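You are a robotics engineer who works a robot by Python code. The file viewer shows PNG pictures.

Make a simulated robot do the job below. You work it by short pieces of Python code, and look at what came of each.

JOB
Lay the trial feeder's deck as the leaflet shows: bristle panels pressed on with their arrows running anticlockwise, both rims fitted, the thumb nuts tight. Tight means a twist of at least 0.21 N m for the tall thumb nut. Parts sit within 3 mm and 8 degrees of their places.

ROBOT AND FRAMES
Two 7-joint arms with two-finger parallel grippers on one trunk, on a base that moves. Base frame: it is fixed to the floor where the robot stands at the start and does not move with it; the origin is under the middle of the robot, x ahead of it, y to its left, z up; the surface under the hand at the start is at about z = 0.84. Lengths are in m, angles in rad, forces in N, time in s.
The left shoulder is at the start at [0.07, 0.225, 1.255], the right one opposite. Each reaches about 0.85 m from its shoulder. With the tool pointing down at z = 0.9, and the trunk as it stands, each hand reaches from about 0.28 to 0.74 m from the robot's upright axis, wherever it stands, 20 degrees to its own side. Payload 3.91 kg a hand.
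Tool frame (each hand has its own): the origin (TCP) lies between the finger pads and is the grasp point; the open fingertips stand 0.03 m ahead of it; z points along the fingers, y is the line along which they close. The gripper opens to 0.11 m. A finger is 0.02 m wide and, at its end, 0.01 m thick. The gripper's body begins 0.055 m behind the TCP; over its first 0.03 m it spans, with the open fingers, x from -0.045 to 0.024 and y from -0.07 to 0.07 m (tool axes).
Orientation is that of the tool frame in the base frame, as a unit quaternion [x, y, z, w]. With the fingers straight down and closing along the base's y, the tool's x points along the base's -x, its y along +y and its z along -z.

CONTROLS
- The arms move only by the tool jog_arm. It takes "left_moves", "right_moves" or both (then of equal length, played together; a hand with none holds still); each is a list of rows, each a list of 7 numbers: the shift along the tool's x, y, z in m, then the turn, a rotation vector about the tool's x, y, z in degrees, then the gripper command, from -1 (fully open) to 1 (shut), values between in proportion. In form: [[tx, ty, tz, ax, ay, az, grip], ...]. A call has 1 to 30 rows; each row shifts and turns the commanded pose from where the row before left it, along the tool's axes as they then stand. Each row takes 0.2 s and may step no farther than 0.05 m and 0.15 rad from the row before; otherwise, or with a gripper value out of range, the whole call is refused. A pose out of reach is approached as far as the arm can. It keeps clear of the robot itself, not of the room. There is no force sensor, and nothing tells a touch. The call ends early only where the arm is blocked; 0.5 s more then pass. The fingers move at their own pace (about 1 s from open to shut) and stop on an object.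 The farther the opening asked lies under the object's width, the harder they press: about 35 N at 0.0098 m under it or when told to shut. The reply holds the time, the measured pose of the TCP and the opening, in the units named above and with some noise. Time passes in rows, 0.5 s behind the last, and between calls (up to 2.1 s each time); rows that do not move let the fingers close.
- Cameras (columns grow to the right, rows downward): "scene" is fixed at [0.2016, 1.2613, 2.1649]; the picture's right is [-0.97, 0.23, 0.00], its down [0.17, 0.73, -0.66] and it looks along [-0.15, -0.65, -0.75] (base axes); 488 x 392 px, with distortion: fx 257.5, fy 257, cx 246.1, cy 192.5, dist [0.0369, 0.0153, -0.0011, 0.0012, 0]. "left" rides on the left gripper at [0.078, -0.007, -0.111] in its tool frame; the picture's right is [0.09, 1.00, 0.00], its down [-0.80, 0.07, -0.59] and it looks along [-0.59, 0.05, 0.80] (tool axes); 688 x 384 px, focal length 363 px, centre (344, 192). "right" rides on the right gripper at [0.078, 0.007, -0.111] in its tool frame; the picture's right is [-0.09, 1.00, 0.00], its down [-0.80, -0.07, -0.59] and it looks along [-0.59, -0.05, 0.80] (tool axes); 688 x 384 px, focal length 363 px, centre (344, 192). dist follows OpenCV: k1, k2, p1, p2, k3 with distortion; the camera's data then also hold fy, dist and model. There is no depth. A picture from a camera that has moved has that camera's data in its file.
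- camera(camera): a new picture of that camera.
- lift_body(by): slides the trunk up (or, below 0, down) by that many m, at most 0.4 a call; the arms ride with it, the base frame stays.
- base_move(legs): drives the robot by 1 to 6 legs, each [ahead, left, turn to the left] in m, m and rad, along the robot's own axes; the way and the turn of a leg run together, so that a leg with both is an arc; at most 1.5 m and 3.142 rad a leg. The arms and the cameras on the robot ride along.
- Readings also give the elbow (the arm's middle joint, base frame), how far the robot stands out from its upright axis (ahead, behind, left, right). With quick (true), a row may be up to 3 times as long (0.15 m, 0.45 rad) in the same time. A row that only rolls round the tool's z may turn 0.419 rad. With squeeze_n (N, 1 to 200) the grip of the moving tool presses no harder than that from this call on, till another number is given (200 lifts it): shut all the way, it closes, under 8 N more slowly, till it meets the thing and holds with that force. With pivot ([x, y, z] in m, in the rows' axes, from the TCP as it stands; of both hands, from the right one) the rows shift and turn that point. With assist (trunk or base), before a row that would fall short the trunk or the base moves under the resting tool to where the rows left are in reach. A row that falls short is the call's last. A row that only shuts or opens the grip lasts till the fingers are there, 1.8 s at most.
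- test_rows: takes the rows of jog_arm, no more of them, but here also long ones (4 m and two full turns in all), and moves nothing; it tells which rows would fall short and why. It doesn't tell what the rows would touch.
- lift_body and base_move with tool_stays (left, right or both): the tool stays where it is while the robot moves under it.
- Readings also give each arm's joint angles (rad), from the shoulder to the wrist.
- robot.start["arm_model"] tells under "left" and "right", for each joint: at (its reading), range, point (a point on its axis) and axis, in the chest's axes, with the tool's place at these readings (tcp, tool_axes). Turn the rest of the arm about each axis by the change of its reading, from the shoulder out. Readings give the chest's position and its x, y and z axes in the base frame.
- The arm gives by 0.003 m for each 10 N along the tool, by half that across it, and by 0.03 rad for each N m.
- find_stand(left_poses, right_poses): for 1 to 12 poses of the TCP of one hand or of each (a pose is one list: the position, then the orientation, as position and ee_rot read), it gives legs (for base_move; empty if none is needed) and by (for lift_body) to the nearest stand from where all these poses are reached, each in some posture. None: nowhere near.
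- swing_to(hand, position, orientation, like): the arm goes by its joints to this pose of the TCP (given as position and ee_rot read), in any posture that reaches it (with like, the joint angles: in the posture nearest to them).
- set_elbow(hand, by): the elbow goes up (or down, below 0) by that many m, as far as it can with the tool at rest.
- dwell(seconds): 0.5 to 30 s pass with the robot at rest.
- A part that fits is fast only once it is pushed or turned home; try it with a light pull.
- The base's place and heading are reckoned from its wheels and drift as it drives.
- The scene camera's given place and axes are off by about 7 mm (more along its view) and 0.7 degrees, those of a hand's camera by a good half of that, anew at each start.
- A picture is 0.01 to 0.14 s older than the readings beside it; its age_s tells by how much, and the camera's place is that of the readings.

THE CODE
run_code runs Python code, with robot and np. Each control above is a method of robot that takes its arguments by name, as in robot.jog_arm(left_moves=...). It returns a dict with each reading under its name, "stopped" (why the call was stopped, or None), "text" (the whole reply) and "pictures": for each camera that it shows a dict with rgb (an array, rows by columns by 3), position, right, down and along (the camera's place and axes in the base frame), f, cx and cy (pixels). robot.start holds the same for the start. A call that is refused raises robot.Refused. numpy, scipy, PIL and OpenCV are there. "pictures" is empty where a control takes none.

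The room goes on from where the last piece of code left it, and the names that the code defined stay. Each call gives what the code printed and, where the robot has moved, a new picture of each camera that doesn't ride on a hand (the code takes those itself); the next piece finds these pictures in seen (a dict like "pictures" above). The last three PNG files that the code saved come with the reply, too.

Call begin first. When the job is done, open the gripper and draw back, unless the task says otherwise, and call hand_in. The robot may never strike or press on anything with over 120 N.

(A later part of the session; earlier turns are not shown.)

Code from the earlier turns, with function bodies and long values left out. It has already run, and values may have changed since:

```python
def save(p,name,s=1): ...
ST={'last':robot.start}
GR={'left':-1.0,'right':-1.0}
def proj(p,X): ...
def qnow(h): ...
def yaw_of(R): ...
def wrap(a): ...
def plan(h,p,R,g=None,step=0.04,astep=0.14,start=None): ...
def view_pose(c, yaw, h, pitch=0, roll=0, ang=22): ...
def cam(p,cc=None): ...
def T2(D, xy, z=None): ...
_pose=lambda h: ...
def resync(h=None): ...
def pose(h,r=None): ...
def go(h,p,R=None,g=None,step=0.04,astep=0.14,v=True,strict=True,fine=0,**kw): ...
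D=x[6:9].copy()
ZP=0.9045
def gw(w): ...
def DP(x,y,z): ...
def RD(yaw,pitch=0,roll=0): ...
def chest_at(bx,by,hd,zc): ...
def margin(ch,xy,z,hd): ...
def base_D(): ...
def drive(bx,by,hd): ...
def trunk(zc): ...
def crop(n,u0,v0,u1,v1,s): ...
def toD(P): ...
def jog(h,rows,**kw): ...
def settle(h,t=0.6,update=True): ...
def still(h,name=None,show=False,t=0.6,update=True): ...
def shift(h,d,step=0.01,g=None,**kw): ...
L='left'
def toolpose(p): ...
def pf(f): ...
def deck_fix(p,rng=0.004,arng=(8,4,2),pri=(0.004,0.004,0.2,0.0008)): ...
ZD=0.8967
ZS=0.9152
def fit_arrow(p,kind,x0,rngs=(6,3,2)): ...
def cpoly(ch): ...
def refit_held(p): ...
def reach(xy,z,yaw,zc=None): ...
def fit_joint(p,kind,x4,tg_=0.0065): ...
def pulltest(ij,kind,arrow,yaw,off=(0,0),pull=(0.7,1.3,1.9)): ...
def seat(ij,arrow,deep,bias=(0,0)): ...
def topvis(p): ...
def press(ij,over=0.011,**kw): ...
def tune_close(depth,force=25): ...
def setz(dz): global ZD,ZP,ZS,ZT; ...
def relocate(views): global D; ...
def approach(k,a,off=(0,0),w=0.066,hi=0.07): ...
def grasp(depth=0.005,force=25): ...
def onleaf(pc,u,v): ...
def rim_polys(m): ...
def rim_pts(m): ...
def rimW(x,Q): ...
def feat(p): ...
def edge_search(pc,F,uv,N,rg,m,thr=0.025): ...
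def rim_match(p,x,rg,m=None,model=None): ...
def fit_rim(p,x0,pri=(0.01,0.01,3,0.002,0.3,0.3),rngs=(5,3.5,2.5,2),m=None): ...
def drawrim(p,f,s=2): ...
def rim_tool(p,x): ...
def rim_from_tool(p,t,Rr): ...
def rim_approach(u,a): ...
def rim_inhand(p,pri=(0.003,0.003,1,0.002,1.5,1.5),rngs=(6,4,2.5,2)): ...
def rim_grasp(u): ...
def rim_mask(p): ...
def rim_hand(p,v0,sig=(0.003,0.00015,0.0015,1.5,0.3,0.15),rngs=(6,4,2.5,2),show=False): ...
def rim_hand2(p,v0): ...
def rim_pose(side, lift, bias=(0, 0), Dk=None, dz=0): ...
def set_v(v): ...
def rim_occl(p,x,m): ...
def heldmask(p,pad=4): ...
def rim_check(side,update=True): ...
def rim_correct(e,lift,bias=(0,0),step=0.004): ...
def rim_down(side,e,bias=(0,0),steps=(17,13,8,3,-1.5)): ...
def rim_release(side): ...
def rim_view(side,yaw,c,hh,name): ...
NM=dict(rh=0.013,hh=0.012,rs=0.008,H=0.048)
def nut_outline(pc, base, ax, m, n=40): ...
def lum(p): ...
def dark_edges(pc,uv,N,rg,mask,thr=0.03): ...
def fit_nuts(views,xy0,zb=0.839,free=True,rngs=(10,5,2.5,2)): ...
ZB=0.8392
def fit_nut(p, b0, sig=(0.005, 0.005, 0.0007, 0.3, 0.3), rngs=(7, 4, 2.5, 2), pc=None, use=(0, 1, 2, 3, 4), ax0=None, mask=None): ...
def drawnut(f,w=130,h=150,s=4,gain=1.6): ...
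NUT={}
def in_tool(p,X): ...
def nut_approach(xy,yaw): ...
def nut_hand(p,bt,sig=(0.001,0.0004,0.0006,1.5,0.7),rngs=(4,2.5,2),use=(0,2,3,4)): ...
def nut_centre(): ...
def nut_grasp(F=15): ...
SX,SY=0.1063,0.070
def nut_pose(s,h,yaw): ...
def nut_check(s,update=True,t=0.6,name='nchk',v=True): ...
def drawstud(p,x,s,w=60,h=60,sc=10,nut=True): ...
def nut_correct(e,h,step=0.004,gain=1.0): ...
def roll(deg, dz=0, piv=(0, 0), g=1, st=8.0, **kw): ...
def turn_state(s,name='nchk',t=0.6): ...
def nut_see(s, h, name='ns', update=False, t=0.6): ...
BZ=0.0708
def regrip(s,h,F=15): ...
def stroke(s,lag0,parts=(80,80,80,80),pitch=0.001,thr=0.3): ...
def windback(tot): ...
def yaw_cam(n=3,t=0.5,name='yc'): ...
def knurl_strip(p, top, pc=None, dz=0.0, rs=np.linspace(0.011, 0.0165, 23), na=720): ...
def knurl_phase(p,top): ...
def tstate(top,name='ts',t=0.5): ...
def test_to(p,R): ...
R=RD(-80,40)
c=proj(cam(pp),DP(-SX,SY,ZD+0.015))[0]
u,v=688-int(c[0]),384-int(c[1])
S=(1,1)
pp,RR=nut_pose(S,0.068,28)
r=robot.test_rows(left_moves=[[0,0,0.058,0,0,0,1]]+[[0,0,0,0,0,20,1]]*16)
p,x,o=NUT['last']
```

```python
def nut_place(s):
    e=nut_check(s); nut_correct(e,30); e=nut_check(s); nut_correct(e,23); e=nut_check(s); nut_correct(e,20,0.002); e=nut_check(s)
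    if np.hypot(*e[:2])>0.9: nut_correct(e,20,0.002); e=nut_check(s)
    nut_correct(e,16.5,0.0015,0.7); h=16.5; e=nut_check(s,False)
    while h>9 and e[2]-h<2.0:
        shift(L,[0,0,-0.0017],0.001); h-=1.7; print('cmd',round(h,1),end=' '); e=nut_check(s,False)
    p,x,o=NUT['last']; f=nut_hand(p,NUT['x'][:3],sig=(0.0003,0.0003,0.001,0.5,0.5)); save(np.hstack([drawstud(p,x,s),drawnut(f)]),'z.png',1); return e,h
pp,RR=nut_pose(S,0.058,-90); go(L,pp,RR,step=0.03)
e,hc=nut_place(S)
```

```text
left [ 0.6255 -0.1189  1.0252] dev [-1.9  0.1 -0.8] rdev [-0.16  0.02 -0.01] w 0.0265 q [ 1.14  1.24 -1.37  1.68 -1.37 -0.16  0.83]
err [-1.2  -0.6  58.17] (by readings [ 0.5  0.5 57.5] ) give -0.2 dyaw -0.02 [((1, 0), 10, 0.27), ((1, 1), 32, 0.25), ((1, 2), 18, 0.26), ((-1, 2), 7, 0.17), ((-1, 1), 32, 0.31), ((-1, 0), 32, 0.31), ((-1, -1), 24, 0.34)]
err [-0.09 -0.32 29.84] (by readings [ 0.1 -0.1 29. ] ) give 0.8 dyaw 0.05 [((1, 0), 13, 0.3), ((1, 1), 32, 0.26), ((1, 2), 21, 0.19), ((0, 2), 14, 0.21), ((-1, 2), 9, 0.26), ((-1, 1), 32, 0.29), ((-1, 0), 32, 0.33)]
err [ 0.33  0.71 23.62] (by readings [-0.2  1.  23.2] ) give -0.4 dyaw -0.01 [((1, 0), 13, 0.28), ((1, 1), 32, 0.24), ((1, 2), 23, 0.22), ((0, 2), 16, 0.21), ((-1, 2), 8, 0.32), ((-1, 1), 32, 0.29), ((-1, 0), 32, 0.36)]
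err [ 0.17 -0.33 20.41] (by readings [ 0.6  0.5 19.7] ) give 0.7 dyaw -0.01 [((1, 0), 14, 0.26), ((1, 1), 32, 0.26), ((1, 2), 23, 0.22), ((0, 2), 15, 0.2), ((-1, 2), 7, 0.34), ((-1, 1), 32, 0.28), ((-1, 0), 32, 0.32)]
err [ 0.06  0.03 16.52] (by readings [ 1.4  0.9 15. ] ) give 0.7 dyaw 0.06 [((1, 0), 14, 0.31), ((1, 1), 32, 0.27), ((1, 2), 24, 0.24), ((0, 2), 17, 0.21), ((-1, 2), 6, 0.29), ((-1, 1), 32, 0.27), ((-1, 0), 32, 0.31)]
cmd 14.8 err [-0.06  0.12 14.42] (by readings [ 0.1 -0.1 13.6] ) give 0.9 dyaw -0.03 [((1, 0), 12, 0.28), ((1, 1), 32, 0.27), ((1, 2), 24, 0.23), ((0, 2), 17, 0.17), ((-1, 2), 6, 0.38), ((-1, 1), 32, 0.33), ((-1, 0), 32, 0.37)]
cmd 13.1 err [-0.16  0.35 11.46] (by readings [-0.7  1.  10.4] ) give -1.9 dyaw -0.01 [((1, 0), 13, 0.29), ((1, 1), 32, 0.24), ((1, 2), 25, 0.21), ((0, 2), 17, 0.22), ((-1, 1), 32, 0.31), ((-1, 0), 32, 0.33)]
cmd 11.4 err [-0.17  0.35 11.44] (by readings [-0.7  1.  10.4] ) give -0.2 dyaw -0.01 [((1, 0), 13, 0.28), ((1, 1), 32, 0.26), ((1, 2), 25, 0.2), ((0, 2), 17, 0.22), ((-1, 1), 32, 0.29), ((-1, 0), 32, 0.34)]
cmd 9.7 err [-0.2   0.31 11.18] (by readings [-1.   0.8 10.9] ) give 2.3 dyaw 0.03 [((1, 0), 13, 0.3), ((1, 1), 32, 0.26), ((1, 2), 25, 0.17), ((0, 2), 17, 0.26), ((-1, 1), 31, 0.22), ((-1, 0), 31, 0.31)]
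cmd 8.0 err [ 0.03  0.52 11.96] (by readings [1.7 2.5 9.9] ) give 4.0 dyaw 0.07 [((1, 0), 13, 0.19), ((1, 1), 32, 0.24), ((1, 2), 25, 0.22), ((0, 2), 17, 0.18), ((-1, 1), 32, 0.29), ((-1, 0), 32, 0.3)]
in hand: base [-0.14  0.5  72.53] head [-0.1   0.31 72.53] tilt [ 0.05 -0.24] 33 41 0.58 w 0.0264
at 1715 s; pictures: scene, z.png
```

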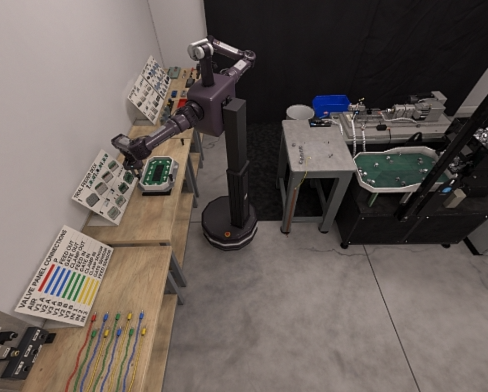

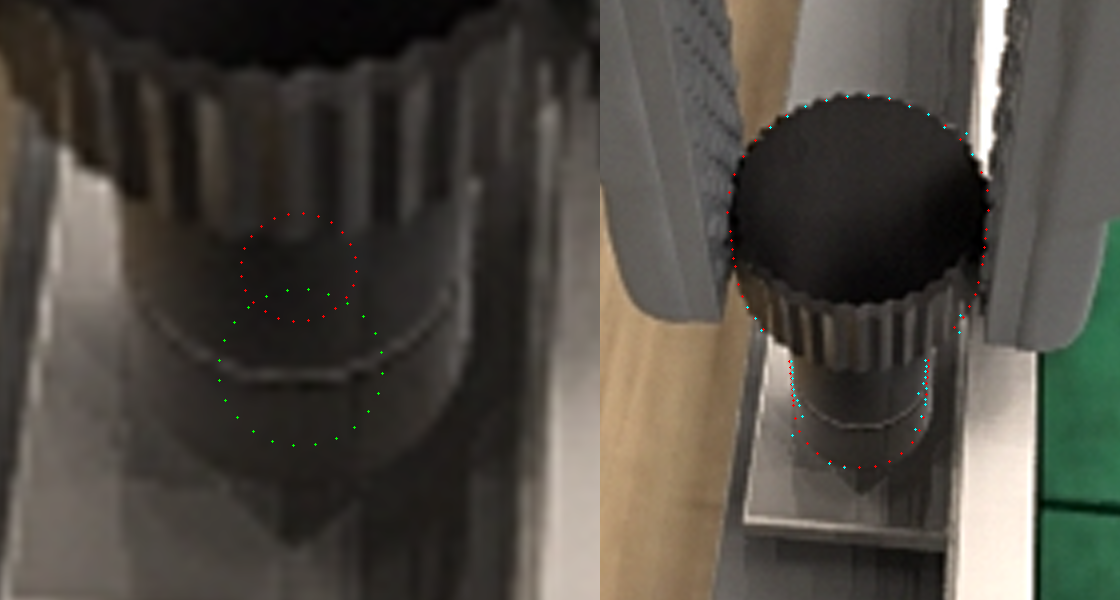

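```python
GO=gw(0.037)
def yaw_now(): return wrap(yaw_of(pose(L)[1])-D[2])
def recentre(s,h,gain=0.7):
    p=still(L,'ns',update=False); x,o=deck_fix(p,pri=(0.003,0.003,0.3,0.001)); b0=T2(x[:3],[s[0]*SX,s[1]*SY],ZD+x[3]+h/1000)[0]; b0t=in_tool(p,b0)
    f=fit_nut(p,b0,(0.0003,0.0003,0.002,0.1,0.1),(4,2.5,2),use=(0,1,2)); hm=(f['b'][2]-ZD-x[3])*1000
    print('yaw %.0f stud in tool'%yaw_now(),(b0t*1000).round(2),'h expected %.1f seen %.1f'%(h,hm),f['inl'],f['n'],f['rms'],'pts',sum(a[2] for a in o))
    d=b0t-[0,0,BZ]; d[:2]*=gain*(np.abs(d[:2])>0.0004); assert np.abs(d).max()<0.005
    if np.abs(d).max()>0.0003: jog(L,[[d[0],d[1],d[2],0,0,0,GR[L]]])
    return f
def wind(s,h,ylook,j7top=2.75):
    jog(L,[[0,0,0,0,0,0,GO]]); settle(L,0.5,False); tot=np.degrees(j7top-qnow(L)[6]); a1=(ylook-yaw_now())%360
    if a1>tot: a1=tot
    roll(-a1,0,(0,0),GO,st=20); f=recentre(s,h)
    if tot-a1>1: roll(-(tot-a1),0,(0,0),GO,st=20)
    settle(L,0.4,False); return f
def run_stroke(s,F=15,piv=(0,0),close=True,n=2):
    if close: jog(L,[[0,0,0,0,0,0,1]],squeeze_n=F); NUT['bt']=np.array([0,0,BZ]); turn_state(s,t=0.9)
    tot=np.degrees(qnow(L)[6]+2.8)
    for k in range(n): roll(tot/n,0.001*tot/n/360,piv); turn_state(s)
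    return tot
shift(L,[0,0,0.0017],0.001); turn_state(S)
TURN=run_stroke(S,close=False,piv=(0.0001,0.0002)); shift(L,[0,0,0.0012],0.001); ims=[]
for k in range(3):
    ims.append(drawnut(wind(S,11.0-TURN/360,-90),110,150)); TURN+=run_stroke(S); print('turned',TURN)
ims.append(drawnut(wind(S,11.0-TURN/360,-90),110,150)); save(np.hstack(ims),'z.png',1); print(qnow(L))
```

```text
yaw  -90.0 j7  0.799 e [ 0.1  0.5 12. ] cmd [-0.2  0.6  8.7] zread 11.0 lag cam 0.18 read 0.16 w 0.0264 pts 151
yaw  166.9 j7 -0.984 e [ 0.1 -0.2 10.7] cmd [0.3 0.6 8.5] zread 10.7 lag cam 0.19 read 0.14 w 0.0264 pts 133
yaw   63.8 j7 -2.759 e [ 0.1 -0.5 11.1] cmd [0.2 0.1 8.2] zread 10.2 lag cam 0.20 read 0.13 w 0.0265 pts 115
yaw -90 stud in tool [ 0.48  0.9  72.48] h expected 10.4 seen 11.3 31 38 0.51 pts 132
Traceback (most recent call last):
  File "code145", line 24, in <module>
    ims.append(drawnut(wind(S,11.0-TURN/360,-90),110,150)); TURN+=run_stroke(S); print('turned',TURN)
                       ~~~~^^^^^^^^^^^^^^^^^^^^^
  File "code145", line 15, in wind
    settle(L,0.4,False); return f
    ~~~~~~^^^^^^^^^^^^^
  File "code38", line 14, in settle
    r=upd(robot.dwell(seconds=t)); E=EST[h]; p,R=_pose(h); dev=(p-E['p'])*1000
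          ~~~~~~~~~~~^^^^^^^^^^^
Refused: 0.4 is not a number from 0.5 to 30
at 1731 s; pictures: scene
```

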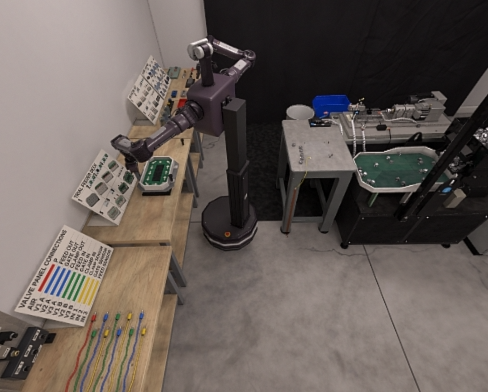

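```python
def wind(s,h,ylook,j7top=2.75):
    jog(L,[[0,0,0,0,0,0,GO]]); settle(L,0.5,False); tot=np.degrees(j7top-qnow(L)[6]); a1=(ylook-yaw_now())%360
    if a1>tot: a1=tot
    roll(-a1,0,(0,0),GO,st=20); f=recentre(s,h)
    if tot-a1>1: roll(-(tot-a1),0,(0,0),GO,st=20)
    settle(L,0.5,False); return f
print(qnow(L),TURN); ims=[]
for k in range(3):
    TURN+=run_stroke(S); print('turned',TURN); ims.append(drawnut(wind(S,11.0-TURN/360,-90),110,150))
save(np.hstack(ims),'z.png',1); print(qnow(L))
```

```text
[ 0.981  1.19  -1.307  1.585 -1.274 -0.209  2.676] 206.20751046758326
yaw   19.3 j7  2.677 e [-0.7 -0.5  9.5] cmd [0.9 0.7 8.6] zread 9.1 lag cam 0.16 read 0.21 w 0.027 pts 48
yaw -137.6 j7 -0.033 e [0.2 0.7 9. ] cmd [0.9 0.7 8.2] zread 8.9 lag cam -0.11 read -0.01 w 0.027 pts 94
yaw   65.4 j7 -2.717 e [-0.2 -0.7  8.7] cmd [0.9 0.7 7.7] zread 8.5 lag cam 0.16 read 0.11 w 0.027 pts 111
turned 520.0164948607352
yaw -90 stud in tool [-0.27 -0.3  71.18] h expected 9.6 seen 9.8 34 37 0.45 pts 137
yaw   18.8 j7  2.662 e [-0.6 -0.4  9.5] cmd [0.9 0.7 7.4] zread 8.6 lag cam -0.15 read -0.02 w 0.0264 pts 48
yaw -137.7 j7 -0.037 e [0.2 0.6 9. ] cmd [0.9 0.7 6.9] zread 8.2 lag cam -0.03 read -0.12 w 0.0264 pts 94
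yaw   65.8 j7 -2.728 e [-0.  -0.5  8.6] cmd [0.9 0.7 6.5] zread 8.8 lag cam -0.07 read -0.04 w 0.0264 pts 110
turned 832.9660425611908
yaw -90 stud in tool [ 0.19  0.02 71.86] h expected 8.7 seen 9.2 32 36 0.46 pts 136
yaw   19.9 j7  2.681 e [-0.  -0.3  8.3] cmd [0.9 0.7 5.4] zread 8.2 lag cam -0.15 read -0.08 w 0.0267 pts 48
yaw -137.1 j7 -0.019 e [-0.1  0.4  7.3] cmd [0.9 0.7 5. ] zread 7.8 lag cam -0.01 read 0.06 w 0.0267 pts 94
yaw   65.8 j7 -2.716 e [-0.  -0.3  7.2] cmd [0.9 0.7 4.6] zread 6.5 lag cam 0.29 read 0.17 w 0.0269 pts 113
turned 1147.004210072395
yaw -90 stud in tool [ 0.42 -0.59 71.73] h expected 7.8 seen 8.3 31 36 0.46 pts 137
[ 0.93   1.175 -1.251  1.569 -1.29  -0.232  2.656]
at 1792 s; pictures: scene, z.png
```

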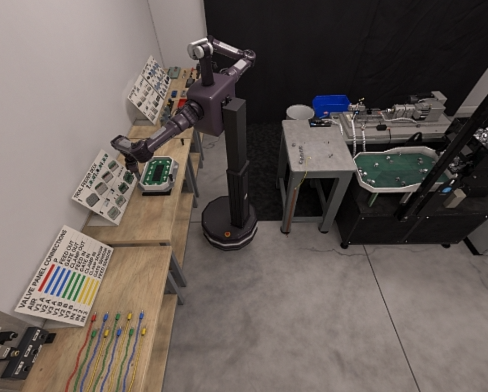

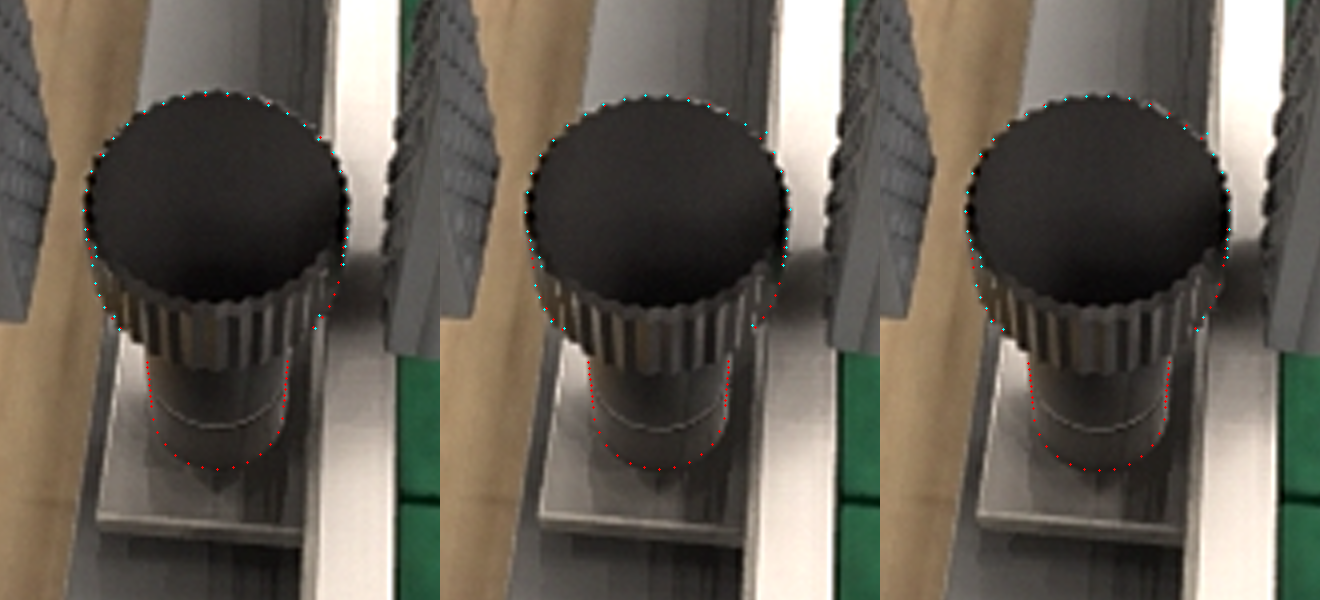

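```python
def lag_state(name='ts',t=0.5,v=True):
    p=still(L,name,update=False,t=t); x,o=deck_fix(p,pri=(0.003,0.003,0.5,0.001)); tp,R=toolpose(p); y=wrap(yaw_of(R)-x[2]); yc=yaw_now(); ph,am=knurl_phase(p,np.array([0,0,BZ-NM['H']])); lr=wrap(yaw_of(_pose(L)[1])-D[2]-yc); n=sum(a[2] for a in o)
    if v: print('cmd %7.1f lag cam %5.2f read %5.2f j7 %6.3f knurl %5.2f (%.3f) w %.4f z %.1f pts %d'%(yc,wrap(y-yc),lr,qnow(L)[6],ph,am,p['w'],(tp[2]-x[3]-ZD-BZ)*1000,n))
    return (wrap(y-yc)+lr)/2 if n>80 else lr
def final_stroke(s,F=30):
    jog(L,[[0,0,0,0,0,0,1]],squeeze_n=F); NUT['bt']=np.array([0,0,BZ]); lags=[lag_state(t=0.9)]; tot=0
    while qnow(L)[6]>-2.6:
        roll(16,0.001*16/360); tot+=16; l=lag_state()
        if l-np.median(lags)>0.45: print('resistance after',tot,'base',np.median(lags)); return tot,np.median(lags),True
        lags.append(l)
    return tot,np.median(lags),False
tot,base,res=final_stroke(S); TURN+=tot; print(TURN,res)
```

```text
cmd    19.1 lag cam -0.19 read -0.19 j7  2.656 knurl  0.09 (0.042) w 0.0266 z 7.8 pts 48
cmd     3.1 lag cam -0.10 read -0.02 j7  2.389 knurl  0.25 (0.037) w 0.0266 z 8.1 pts 38
cmd   -12.9 lag cam -0.05 read -0.19 j7  2.108 knurl  0.58 (0.030) w 0.0266 z 7.8 pts 96
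cmd   -28.9 lag cam  0.09 read  0.17 j7  1.834 knurl  0.42 (0.041) w 0.0266 z 7.6 pts 111
cmd   -44.9 lag cam  0.04 read  0.06 j7  1.557 knurl  0.37 (0.040) w 0.0266 z 7.3 pts 119
cmd   -60.9 lag cam  0.00 read -0.01 j7  1.279 knurl  0.13 (0.021) w 0.0266 z 7.5 pts 97
cmd   -76.9 lag cam  0.02 read  0.07 j7  1.012 knurl  0.12 (0.015) w 0.0264 z 7.5 pts 151
cmd   -92.9 lag cam -0.05 read -0.12 j7  0.731 knurl  0.05 (0.016) w 0.0264 z 7.4 pts 160
cmd  -108.9 lag cam  0.02 read  0.01 j7  0.457 knurl -0.39 (0.023) w 0.0264 z 7.6 pts 139
cmd  -124.9 lag cam -0.08 read -0.01 j7  0.178 knurl  0.52 (0.024) w 0.0264 z 7.8 pts 110
cmd  -140.9 lag cam  0.06 read -0.05 j7 -0.096 knurl  1.91 (0.018) w 0.0264 z 7.0 pts 85
cmd  -156.9 lag cam  0.00 read -0.06 j7 -0.370 knurl  2.09 (0.006) w 0.0264 z 7.2 pts 72
cmd  -172.9 lag cam  0.11 read  0.11 j7 -0.646 knurl  0.04 (0.022) w 0.0264 z 7.0 pts 113
cmd   171.1 lag cam  0.04 read  0.03 j7 -0.923 knurl  0.48 (0.022) w 0.0264 z 6.7 pts 142
cmd   155.1 lag cam  0.03 read  0.09 j7 -1.197 knurl  0.00 (0.009) w 0.0264 z 7.0 pts 95
cmd   139.1 lag cam -0.15 read -0.15 j7 -1.477 knurl -0.26 (0.014) w 0.0264 z 7.2 pts 136
cmd   123.1 lag cam  0.11 read  0.09 j7 -1.735 knurl  0.12 (0.025) w 0.0264 z 7.1 pts 103
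cmd   107.1 lag cam  0.05 read  0.12 j7 -2.012 knurl  0.33 (0.023) w 0.0264 z 7.4 pts 128
cmd    91.1 lag cam  0.26 read  0.29 j7 -2.285 knurl  0.53 (0.020) w 0.0264 z 7.5 pts 126
cmd    75.1 lag cam  0.08 read  0.06 j7 -2.564 knurl  0.45 (0.030) w 0.0264 z 7.2 pts 114
cmd    59.1 lag cam  0.28 read  0.27 j7 -2.838 knurl  0.41 (0.033) w 0.0264 z 7.1 pts 105
1467.004210072395 False
at 1818 s; pictures: scene
```

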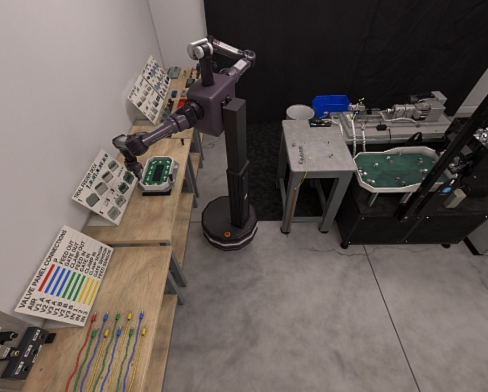

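```python
f=wind(S,7.1,-90); save(drawnut(f,110,150),'z.png',1)
tot,base,res=final_stroke(S); TURN+=tot; print(TURN,res)
```

```text
yaw -90 stud in tool [-0.32  0.13 71.37] h expected 7.1 seen 7.5 30 36 0.47 pts 137
cmd    19.3 lag cam -0.19 read -0.13 j7  2.665 knurl  0.74 (0.059) w 0.0265 z 7.5 pts 46
cmd     3.3 lag cam -0.07 read  0.15 j7  2.391 knurl  0.57 (0.056) w 0.0265 z 7.6 pts 35
cmd   -12.7 lag cam  0.36 read  0.36 j7  2.121 knurl  0.50 (0.066) w 0.0265 z 7.1 pts 94
cmd   -28.7 lag cam  0.23 read  0.15 j7  1.848 knurl  0.66 (0.062) w 0.0265 z 7.3 pts 110
cmd   -44.7 lag cam  0.30 read  0.14 j7  1.573 knurl  0.81 (0.059) w 0.0265 z 6.9 pts 112
cmd   -60.7 lag cam  0.20 read  0.14 j7  1.293 knurl  0.41 (0.033) w 0.0265 z 7.4 pts 98
cmd   -76.7 lag cam  0.12 read  0.06 j7  1.016 knurl  0.31 (0.024) w 0.0265 z 7.3 pts 146
cmd   -92.7 lag cam  0.20 read  0.13 j7  0.738 knurl -2.09 (0.040) w 0.0264 z 7.3 pts 155
cmd  -108.7 lag cam  0.36 read  0.35 j7  0.464 knurl -1.17 (0.030) w 0.0260 z 7.6 pts 147
cmd  -124.7 lag cam  0.30 read  0.18 j7  0.199 knurl -1.50 (0.032) w 0.0260 z 7.4 pts 107
cmd  -140.7 lag cam  1.14 read  1.06 j7 -0.065 knurl  3.95 (0.021) w 0.0264 z 7.2 pts 91
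resistance after 160 base 0.18069388735144543
1627.004210072395 True
at 1839 s; pictures: scene, z.png
```

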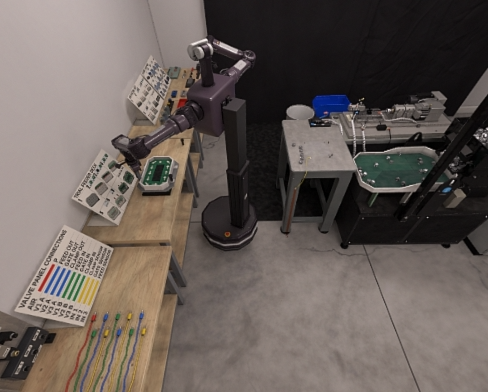

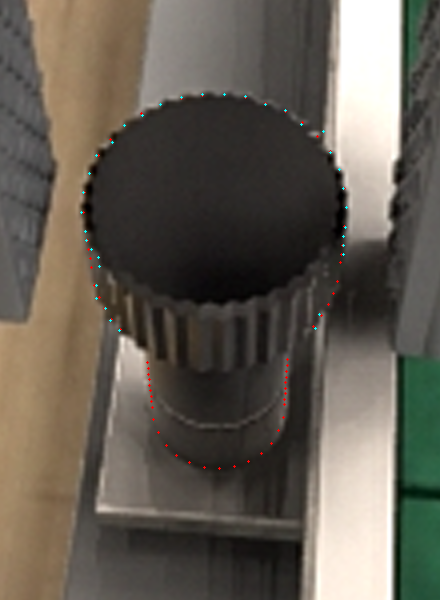

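```python
def finish(base,nmin=4,nmax=12,thr=0.65):
    for k in range(nmax):
        roll(3.5); l=lag_state()
        if k+1>=nmin and l-base>thr: break
    y0,q0=yaw_cam(2,name='y0'); jog(L,[[0,0,0,0,0,0,GO]]); y1,q1=yaw_cam(2,name='y1'); T=np.radians(wrap(y0-y1))/0.03
    print('spring-back %.3f deg -> %.2f Nm; j7 %.3f rad'%(wrap(y0-y1),T,(q0-q1)[6])); return T
TQ={(-1,1):0.59}
TQ[S]=finish(0.1)
f=recentre(S,6.8); save(drawnut(f,110,150),'z.png',1)
```

```text
cmd  -144.2 lag cam  0.80 read  0.69 j7 -0.129 knurl -0.54 (0.020) w 0.0266 z 6.8 pts 84
cmd  -147.7 lag cam  0.93 read  1.05 j7 -0.187 knurl -1.22 (0.026) w 0.0266 z 6.9 pts 88
cmd  -151.2 lag cam  0.71 read  0.61 j7 -0.255 knurl  4.37 (0.038) w 0.0263 z 6.9 pts 86
cmd  -154.7 lag cam  0.55 read  0.41 j7 -0.318 knurl -0.15 (0.012) w 0.0263 z 6.8 pts 73
cmd  -158.2 lag cam  0.35 read  0.36 j7 -0.379 knurl -1.85 (0.015) w 0.0260 z 6.7 pts 70
cmd  -161.7 lag cam  0.99 read  0.87 j7 -0.428 knurl  4.64 (0.027) w 0.0260 z 6.9 pts 66
yaw [-160.75  -160.759] j7 [np.float64(-0.428), np.float64(-0.429)] w 0.026 pos [105.8  70.1 973.1] q [ 1.182  1.196 -1.574  1.599 -1.206 -0.15 ]
yaw [-161.744 -161.74 ] j7 [np.float64(-0.447), np.float64(-0.447)] w 0.037 pos [106.3  70.2 973.1] q [ 1.183  1.194 -1.574  1.597 -1.206 -0.148]
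spring-back 0.988 deg -> 0.57 Nm; j7 0.018 rad
yaw -162 stud in tool [ 0.07  0.15 70.85] h expected 6.8 seen 9.0 29 30 0.32 pts 53
at 1849 s; pictures: scene, z.png
```

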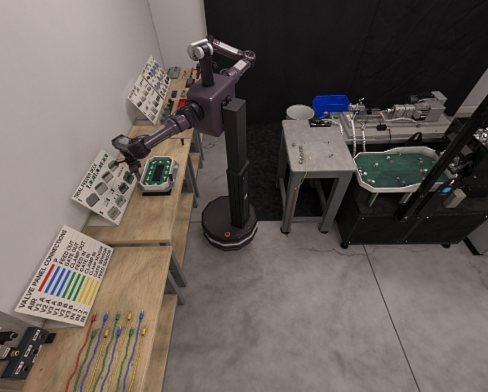

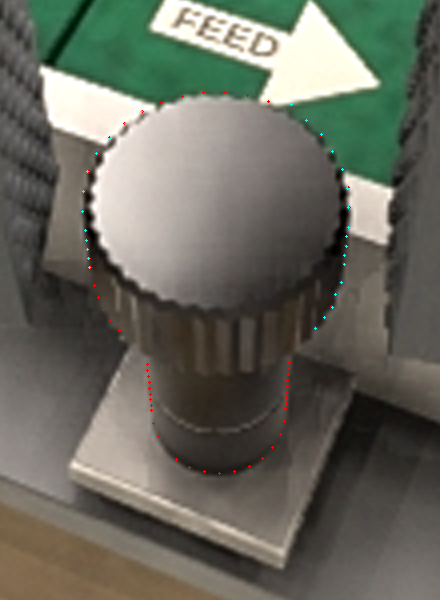

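```python
shift(L,[0,0,0.06],0.012); settle(L); resync(L)
go(L,DP(0.09,0.22,1.04),RD(-90),g=gw(0.06),v=False); R=RD(-90,40); p=DP(0.112,0.225,0.925); print(test_to(p,R))
go(L,DP(0.108,0.235,0.99),R); go(L,p,R,step=0.02); pp=still(L,'low2')
c=proj(cam(pp),DP(SX,SY,ZD+0.015))[0]; u,v=688-int(c[0]),384-int(c[1]); print(u,v)
save(np.ascontiguousarray(pp['rgb'][::-1,::-1]),'a.png',2); save(np.clip(crop('low2',u-60,v-65,u+60,v+35,8)*1.4,0,255).astype(np.uint8),'z.png',1)
```

```text
large deviation [-2.1 -0.6  5.3]
every row is in reach
left [0.667  0.0411 0.99  ] dev [ 0.4 -0.2 -0.7] rdev [-0.39  0.11  0.11] w 0.0602 q [ 0.95  1.51 -1.61  1.17 -0.77  0.89  0.26]
left [0.6684 0.0304 0.925 ] dev [ 0.3 -0.9 -1.3] rdev [-0.34  0.15 -0.  ] w 0.0602 q [ 0.9   1.36 -1.76  1.03 -0.48  0.94  0.41]
363 169
at 1857 s; pictures: scene, a.png, z.png
```

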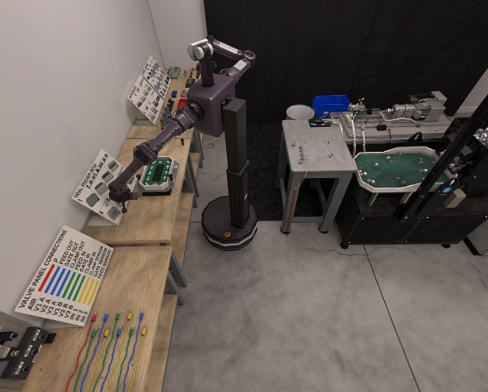

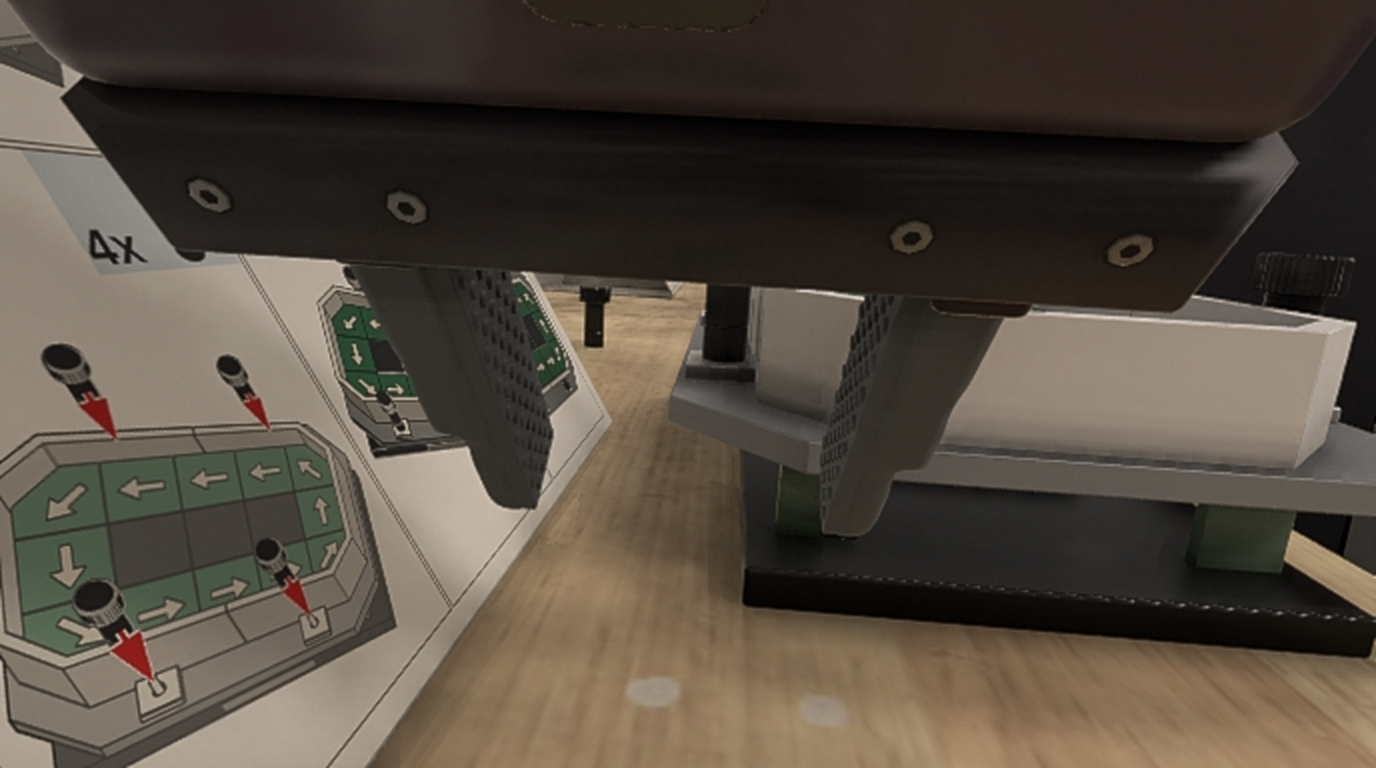

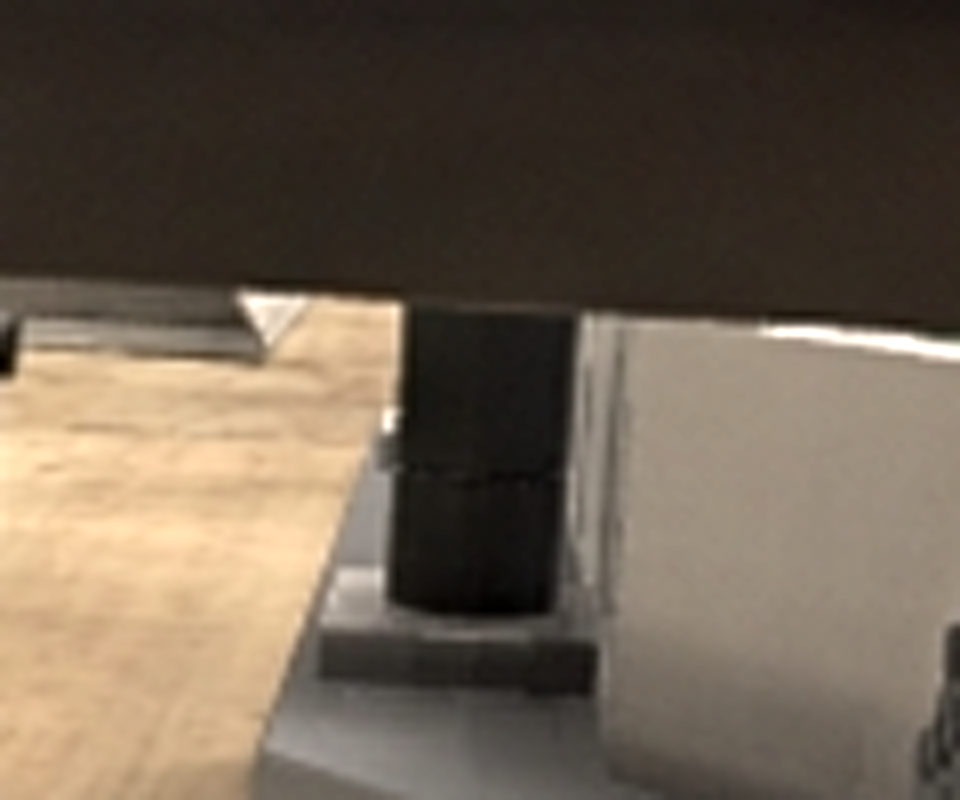

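```python
go(L,DP(0.10,0.24,1.0),RD(-90,40),v=False); go(L,DP(0.0,0.2,1.06),RD(-90),g=-1,v=False); go(L,DP(-0.06,0.12,1.06),RD(-90))
print(base_D(), _pose('right')[0], toD(_pose('right')[0]))
```

```text
left [ 0.4762 -0.03    1.06  ] dev [-0.7  0.2 -1.1] rdev [ 0.14 -0.18 -0.01] w 0.1101 q [ 1.1   1.75 -1.44  2.36 -1.27 -0.18  1.01]
[ -0.4546  -0.1007 -24.7137] [ 0.0843 -0.7246  1.2728] [-0.2727 -0.6486 15.2337]
at 1863 s; pictures: scene
```

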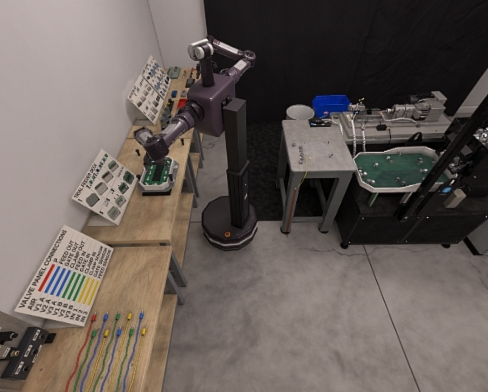

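```python
print(ST['last']['chest position'],ZD,ZS,ZP)
for st in [(-0.453,-0.38,-31),(-0.453,-0.35,-25),(-0.453,-0.33,-31),(-0.453,-0.42,-25),(-0.453,-0.40,-35)]:
    for zc in (1.36,1.39,1.42):
        ch=chest_at(*st,zc); print(st,zc,[round(float(margin(ch,xy,z,st[2])),2) for xy,z in [((0.224,-0.281),0.909),((0.224,-0.281),1.0),((-0.101,-0.4055),0.909),((-0.101,-0.4055),1.03),((SX,-SY),0.973),((SX,-SY),1.03),((-SX,-SY),0.973),((-SX,-SY),1.03)]])
```

```text
[0.0407, -0.1535, 1.39] 0.8954292958519987 0.9139292958519987 0.9032292958519986
(-0.453, -0.38, -31) 1.36 [0.45, 0.29, 0.4, 0.17, 0.31, 0.11, 0.2, 0.09]
(-0.453, -0.38, -31) 1.39 [0.51, 0.34, 0.45, 0.23, 0.42, 0.21, 0.27, 0.15]
(-0.453, -0.38, -31) 1.42 [0.55, 0.4, 0.51, 0.29, 0.54, 0.32, 0.35, 0.21]
(-0.453, -0.35, -25) 1.36 [0.43, 0.31, 0.39, 0.32, 0.3, 0.12, 0.17, 0.05]
(-0.453, -0.35, -25) 1.39 [0.47, 0.35, 0.42, 0.34, 0.4, 0.22, 0.24, 0.11]
(-0.453, -0.35, -25) 1.42 [0.51, 0.39, 0.46, 0.35, 0.49, 0.31, 0.31, 0.18]
(-0.453, -0.33, -31) 1.36 [0.44, 0.3, 0.39, 0.29, 0.3, 0.1, 0.13, 0.0]
(-0.453, -0.33, -31) 1.39 [0.49, 0.35, 0.43, 0.33, 0.41, 0.21, 0.2, 0.06]
(-0.453, -0.33, -31) 1.42 [0.54, 0.39, 0.47, 0.34, 0.52, 0.31, 0.27, 0.13]
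(-0.453, -0.42, -25) 1.36 [0.45, 0.3, 0.4, 0.16, 0.31, 0.1, 0.29, 0.18]
(-0.453, -0.42, -25) 1.39 [0.5, 0.35, 0.45, 0.22, 0.41, 0.21, 0.35, 0.23]
(-0.453, -0.42, -25) 1.42 [0.53, 0.4, 0.51, 0.28, 0.51, 0.32, 0.41, 0.29]
(-0.453, -0.4, -35) 1.36 [0.47, 0.27, 0.36, 0.07, 0.33, 0.17, 0.19, 0.04]
(-0.453, -0.4, -35) 1.39 [0.53, 0.34, 0.45, 0.14, 0.44, 0.25, 0.27, 0.12]
(-0.453, -0.4, -35) 1.42 [0.56, 0.4, 0.54, 0.21, 0.5, 0.34, 0.33, 0.2]
at 1863 s; pictures: none, as the robot has not moved
```

```python
drive(-0.455,-0.39,-28); trunk(1.42)
relocate([((0.0,-0.03),-90,0.27),((0.0,-0.03),-150,0.27),((0.0,0.0),-30,0.27)]); print(qnow(L))
```

```text
base [ -0.4541  -0.3903 -27.8077] [0.453, 0.265, 0.596, 0.581]
[[2.44, 3.35, 0.2, 0.32], [1.67, 3.11, -0.01, -0.3], [2.24, 2.98, 0.09, -0.71]] [7, 9, 11]
[[0.2, 0.26, 0.1, 0.34], [-0.58, 0.0, -0.1, -0.31], [0.0, -0.13, -0.0, -0.72]] [7, 9, 11]
ZP 0.9034
D [  0.5077  -0.1578 -13.8737] base [ -0.4562  -0.3931 -27.8949]
[ 1.14   2.131 -1.656  1.981 -1.059  0.03   1.375]
at 1879 s; pictures: scene, z.png
```

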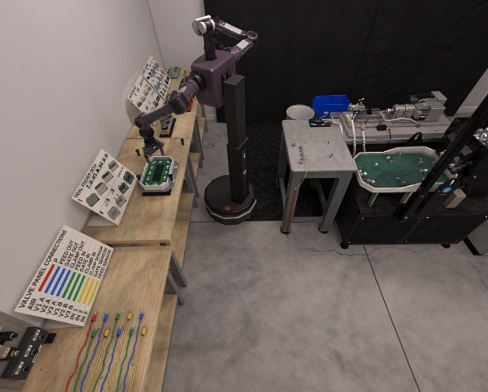

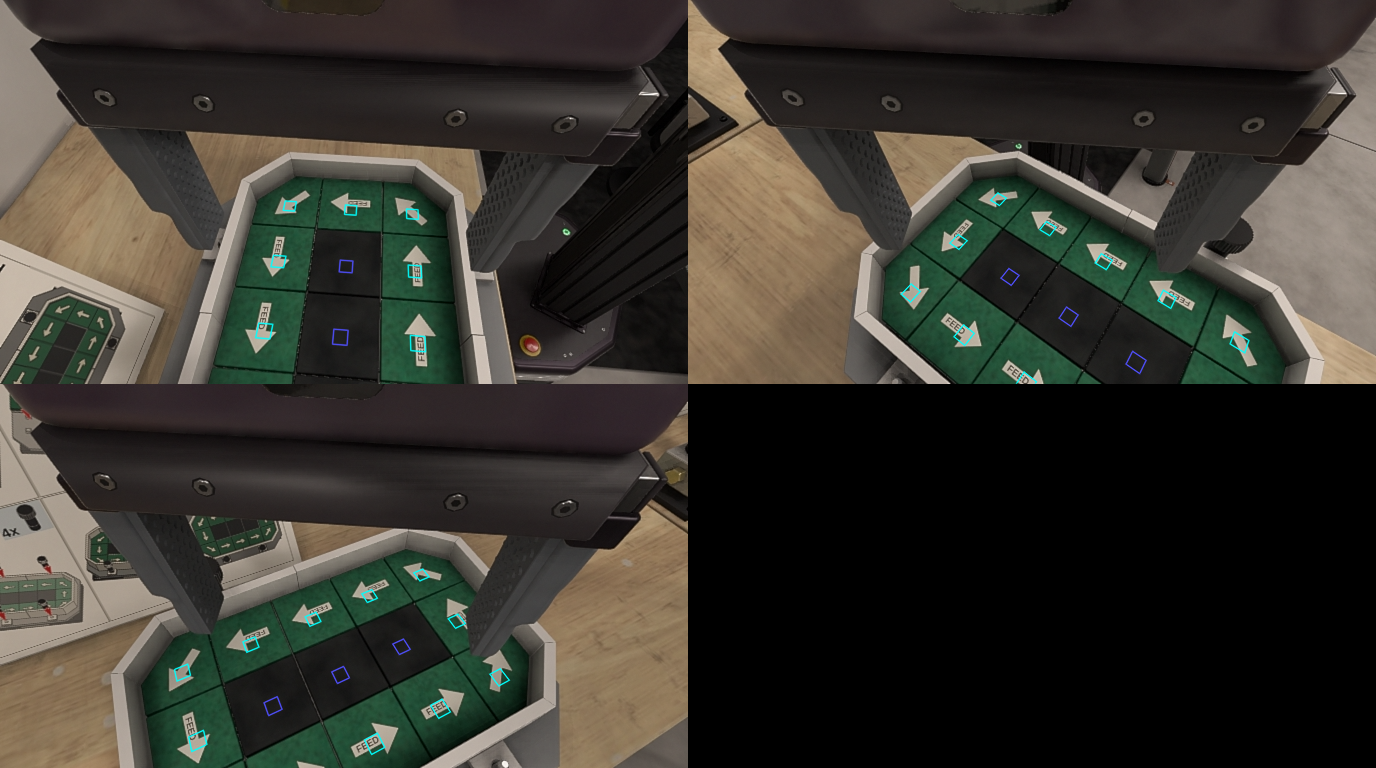

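```python
def nut_find(xy,yaw,z=1.0):
    p,R=view_pose(DP(*xy,0.865),D[2]+yaw,z+0.111-0.865,0,0,28); go(L,p,R,g=-1); p=still(L,'nf'); f=fit_nut(p,DP(*xy,ZB),sig=(0.02,0.02,0.0007,0.3,0.3),rngs=(16,8,4,2.5,2)); print(toD(f['b'])[:2],f['b'][2],f['inl'],f['n'],f['rms'])
    save(np.ascontiguousarray(p['rgb'][::-1,::-1]),'a.png',2); save(drawnut(f),'b.png',1); return toD(f['b'])[:2]
go(L,DP(-0.06,-0.25,1.06),RD(-80),v=False)
XY=nut_find((-0.101,-0.4055),-80,1.0)
```

```text
left [ 0.316  -0.4746  1.    ] dev [ 1.2 -0.  -0.6] rdev [ 0.4  -0.26 -0.01] w 0.1101 q [ 1.06  1.01 -1.65  2.22 -1.31 -0.54  1.82]
[-0.1013 -0.4084] 0.8391104617659964 71 71 0.18
at 1883 s; pictures: scene, a.png, b.png
```

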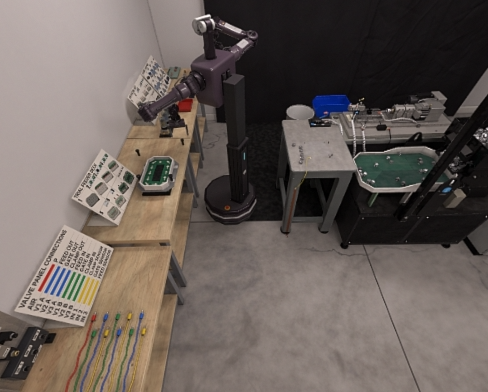

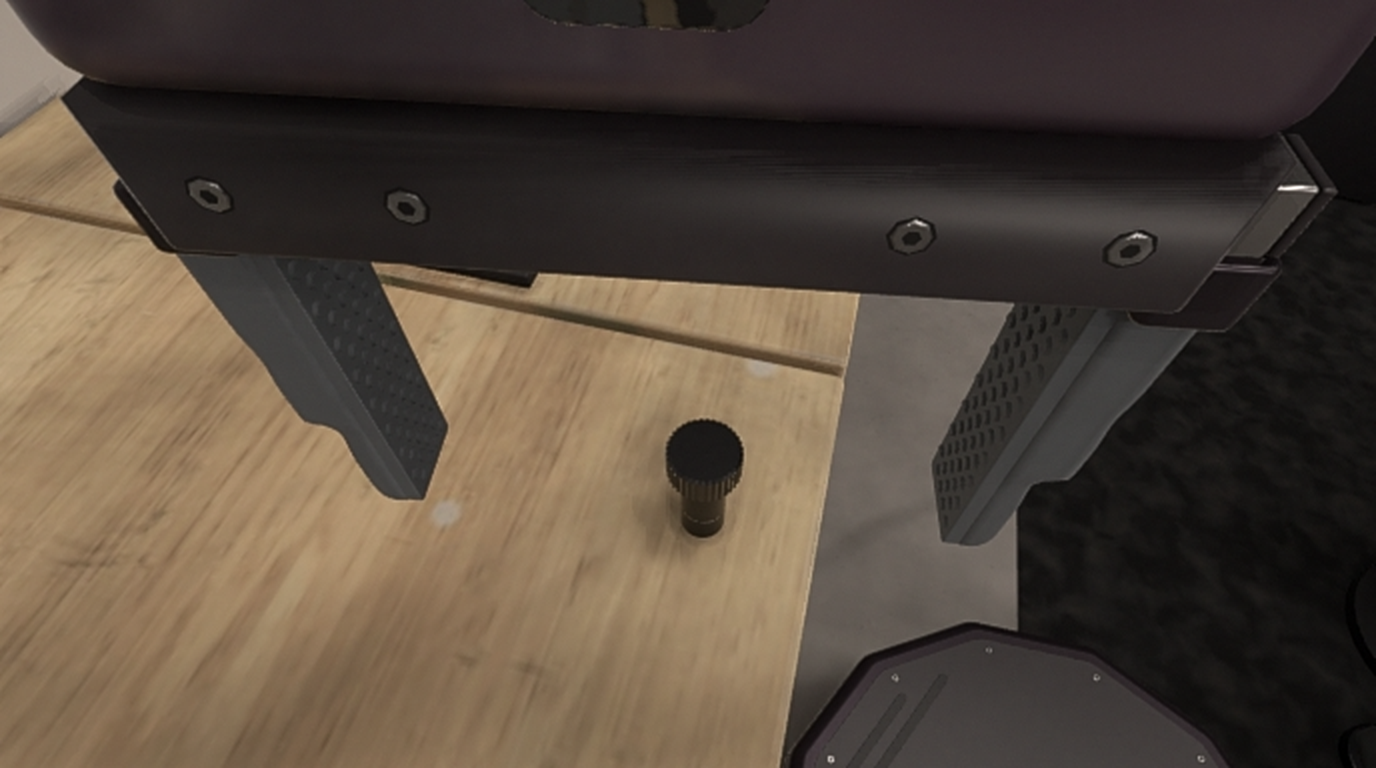

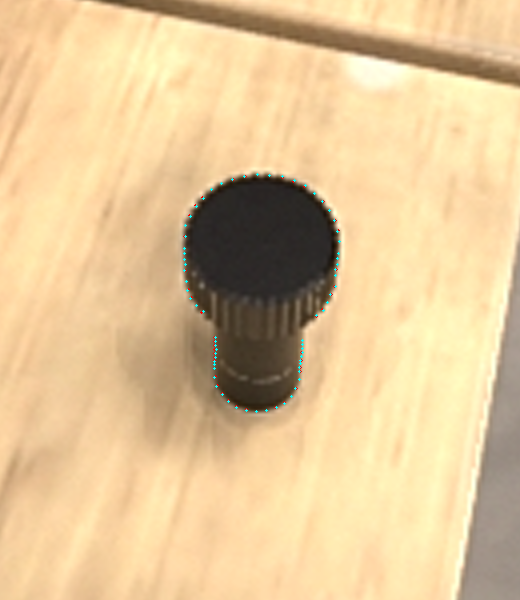

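```python
nut_approach(XY,-80); nut_centre(); nut_grasp()
assert 0.025<ST['last']['left_gripper_width']<0.028
shift(L,[0,0,1.03-pose(L)[0][2]],0.02)
S=(-1,-1); pp,RR=nut_pose(S,0.062,0); go(L,pp,RR,step=0.03)
e=nut_check(S)
p,x,o=NUT['last']; save(drawstud(p,x,S),'a.png',1); save(np.ascontiguousarray(p['rgb'][::-1,::-1]),'b.png',2)
```

```text
[-0.1007 -0.4059] z 0.8392 68 71 0.3 in tool [  1.6  -0.2 121.6]
[-0.1007 -0.4068] z 0.8392 69 71 0.27 in tool [-0.9 -1.  89.9]
[-0.1022 -0.4074] z 0.8393 69 71 0.28 in tool [-1.1 -1.4 69.9]
in tool [-0.97 -1.34 69.69] 68 71 0.29
in tool [-0.03  0.19 69.31] 68 71 0.32
in hand: base [ 0.04 -0.15 69.7 ] head [-0.11  0.06 69.7 ] tilt [-0.18  0.26] 44 48 0.36 w 0.0269
in hand: base [-0.01 -0.08 69.83] head [-0.21  0.08 69.83] tilt [-0.26  0.2 ] 48 48 0.16 w 0.0269
STOP None ['left hand out of reach, approached as far as the arm can: row 29 (row 29: joint 7 at its end (1 is at the shoulder); short by 0.008 m and 0.105 rad)']
!! [0.3722, -0.265, 1.0275] [1.131, 1.976, -1.848, 2.379, -0.941, -0.346, -3.007]
Traceback (most recent call last):
  File "code155", line 4, in <module>
    S=(-1,-1); pp,RR=nut_pose(S,0.062,0); go(L,pp,RR,step=0.03)
                                          ~~^^^^^^^^^^^^^^^^^^^
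  File "code23", line 40, in go
    if strict: raise Bad()
               ^^^^^^^^^^^
Bad
at 1905 s; pictures: scene, z.png
```

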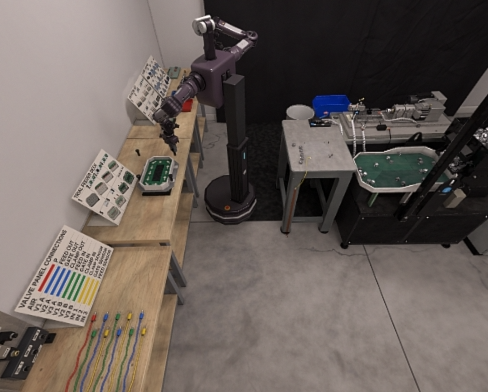

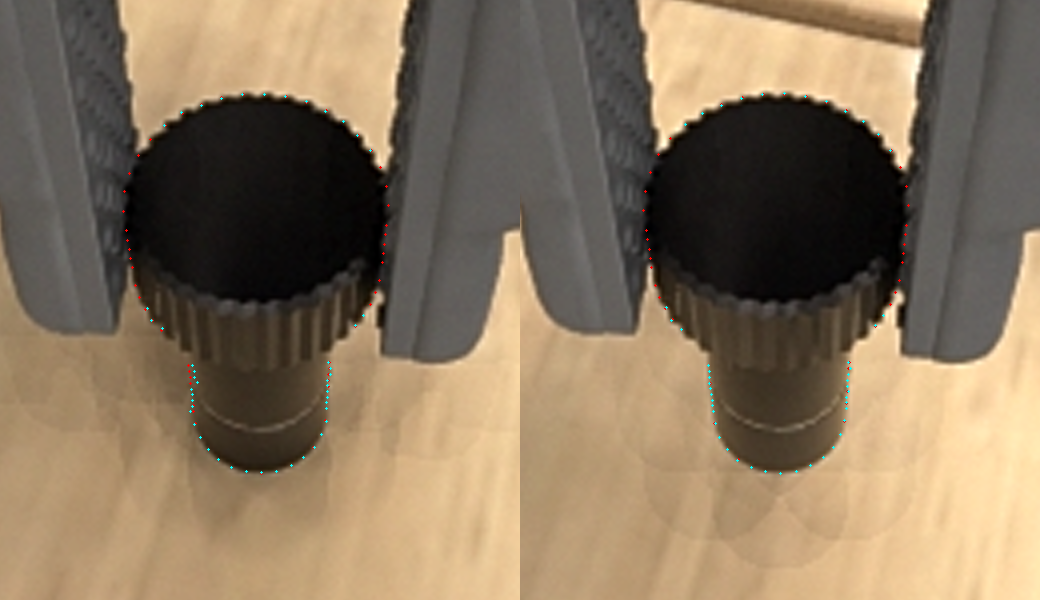

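```python
print(yaw_now(),toD(pose(L)[0])[:2],pose(L)[0][2],ST['last']['left_gripper_width'])
roll(-((-20-yaw_now())%360),0,(0,0),1,st=16); print(yaw_now(),qnow(L))
pp,RR=nut_pose(S,0.062,0); go(L,pp,RR,step=0.03)
e=nut_check(S); f=nut_hand(NUT['last'][0],NUT['x'][:3])
p,x,o=NUT['last']; save(drawstud(p,x,S),'a.png',1); save(np.ascontiguousarray(p['rgb'][::-1,::-1]),'b.png',2)
```

```text
54.47630126678456 [-0.1059 -0.1366] 1.0275 0.0269
-20.000123047661646 [ 1.546  2.056 -2.155  2.356 -1.103 -0.41   1.906]
left [ 0.3877 -0.2002  1.0274] dev [-0.3  0.9  0.5] rdev [-0.24 -0.09  0.21] w 0.0269 q [ 1.52  2.26 -2.09  2.26 -1.09 -0.31  1.97]
err [-1.16  0.56 62.25] (by readings [-0.4  1.1 61.5] ) give 0.0 dyaw -0.07 [((0, 2), 32, 0.38), ((-1, 2), 33, 0.28), ((-1, 1), 32, 0.37), ((-1, 0), 23, 0.36), ((-1, -2), 6, 0.32)]
in hand: base [-0.07 -0.05 70.03] head [ 0.03 -0.08 70.03] tilt [ 0.12 -0.03] 42 43 0.33 w 0.0269
at 1910 s; pictures: scene, a.png, b.png
```

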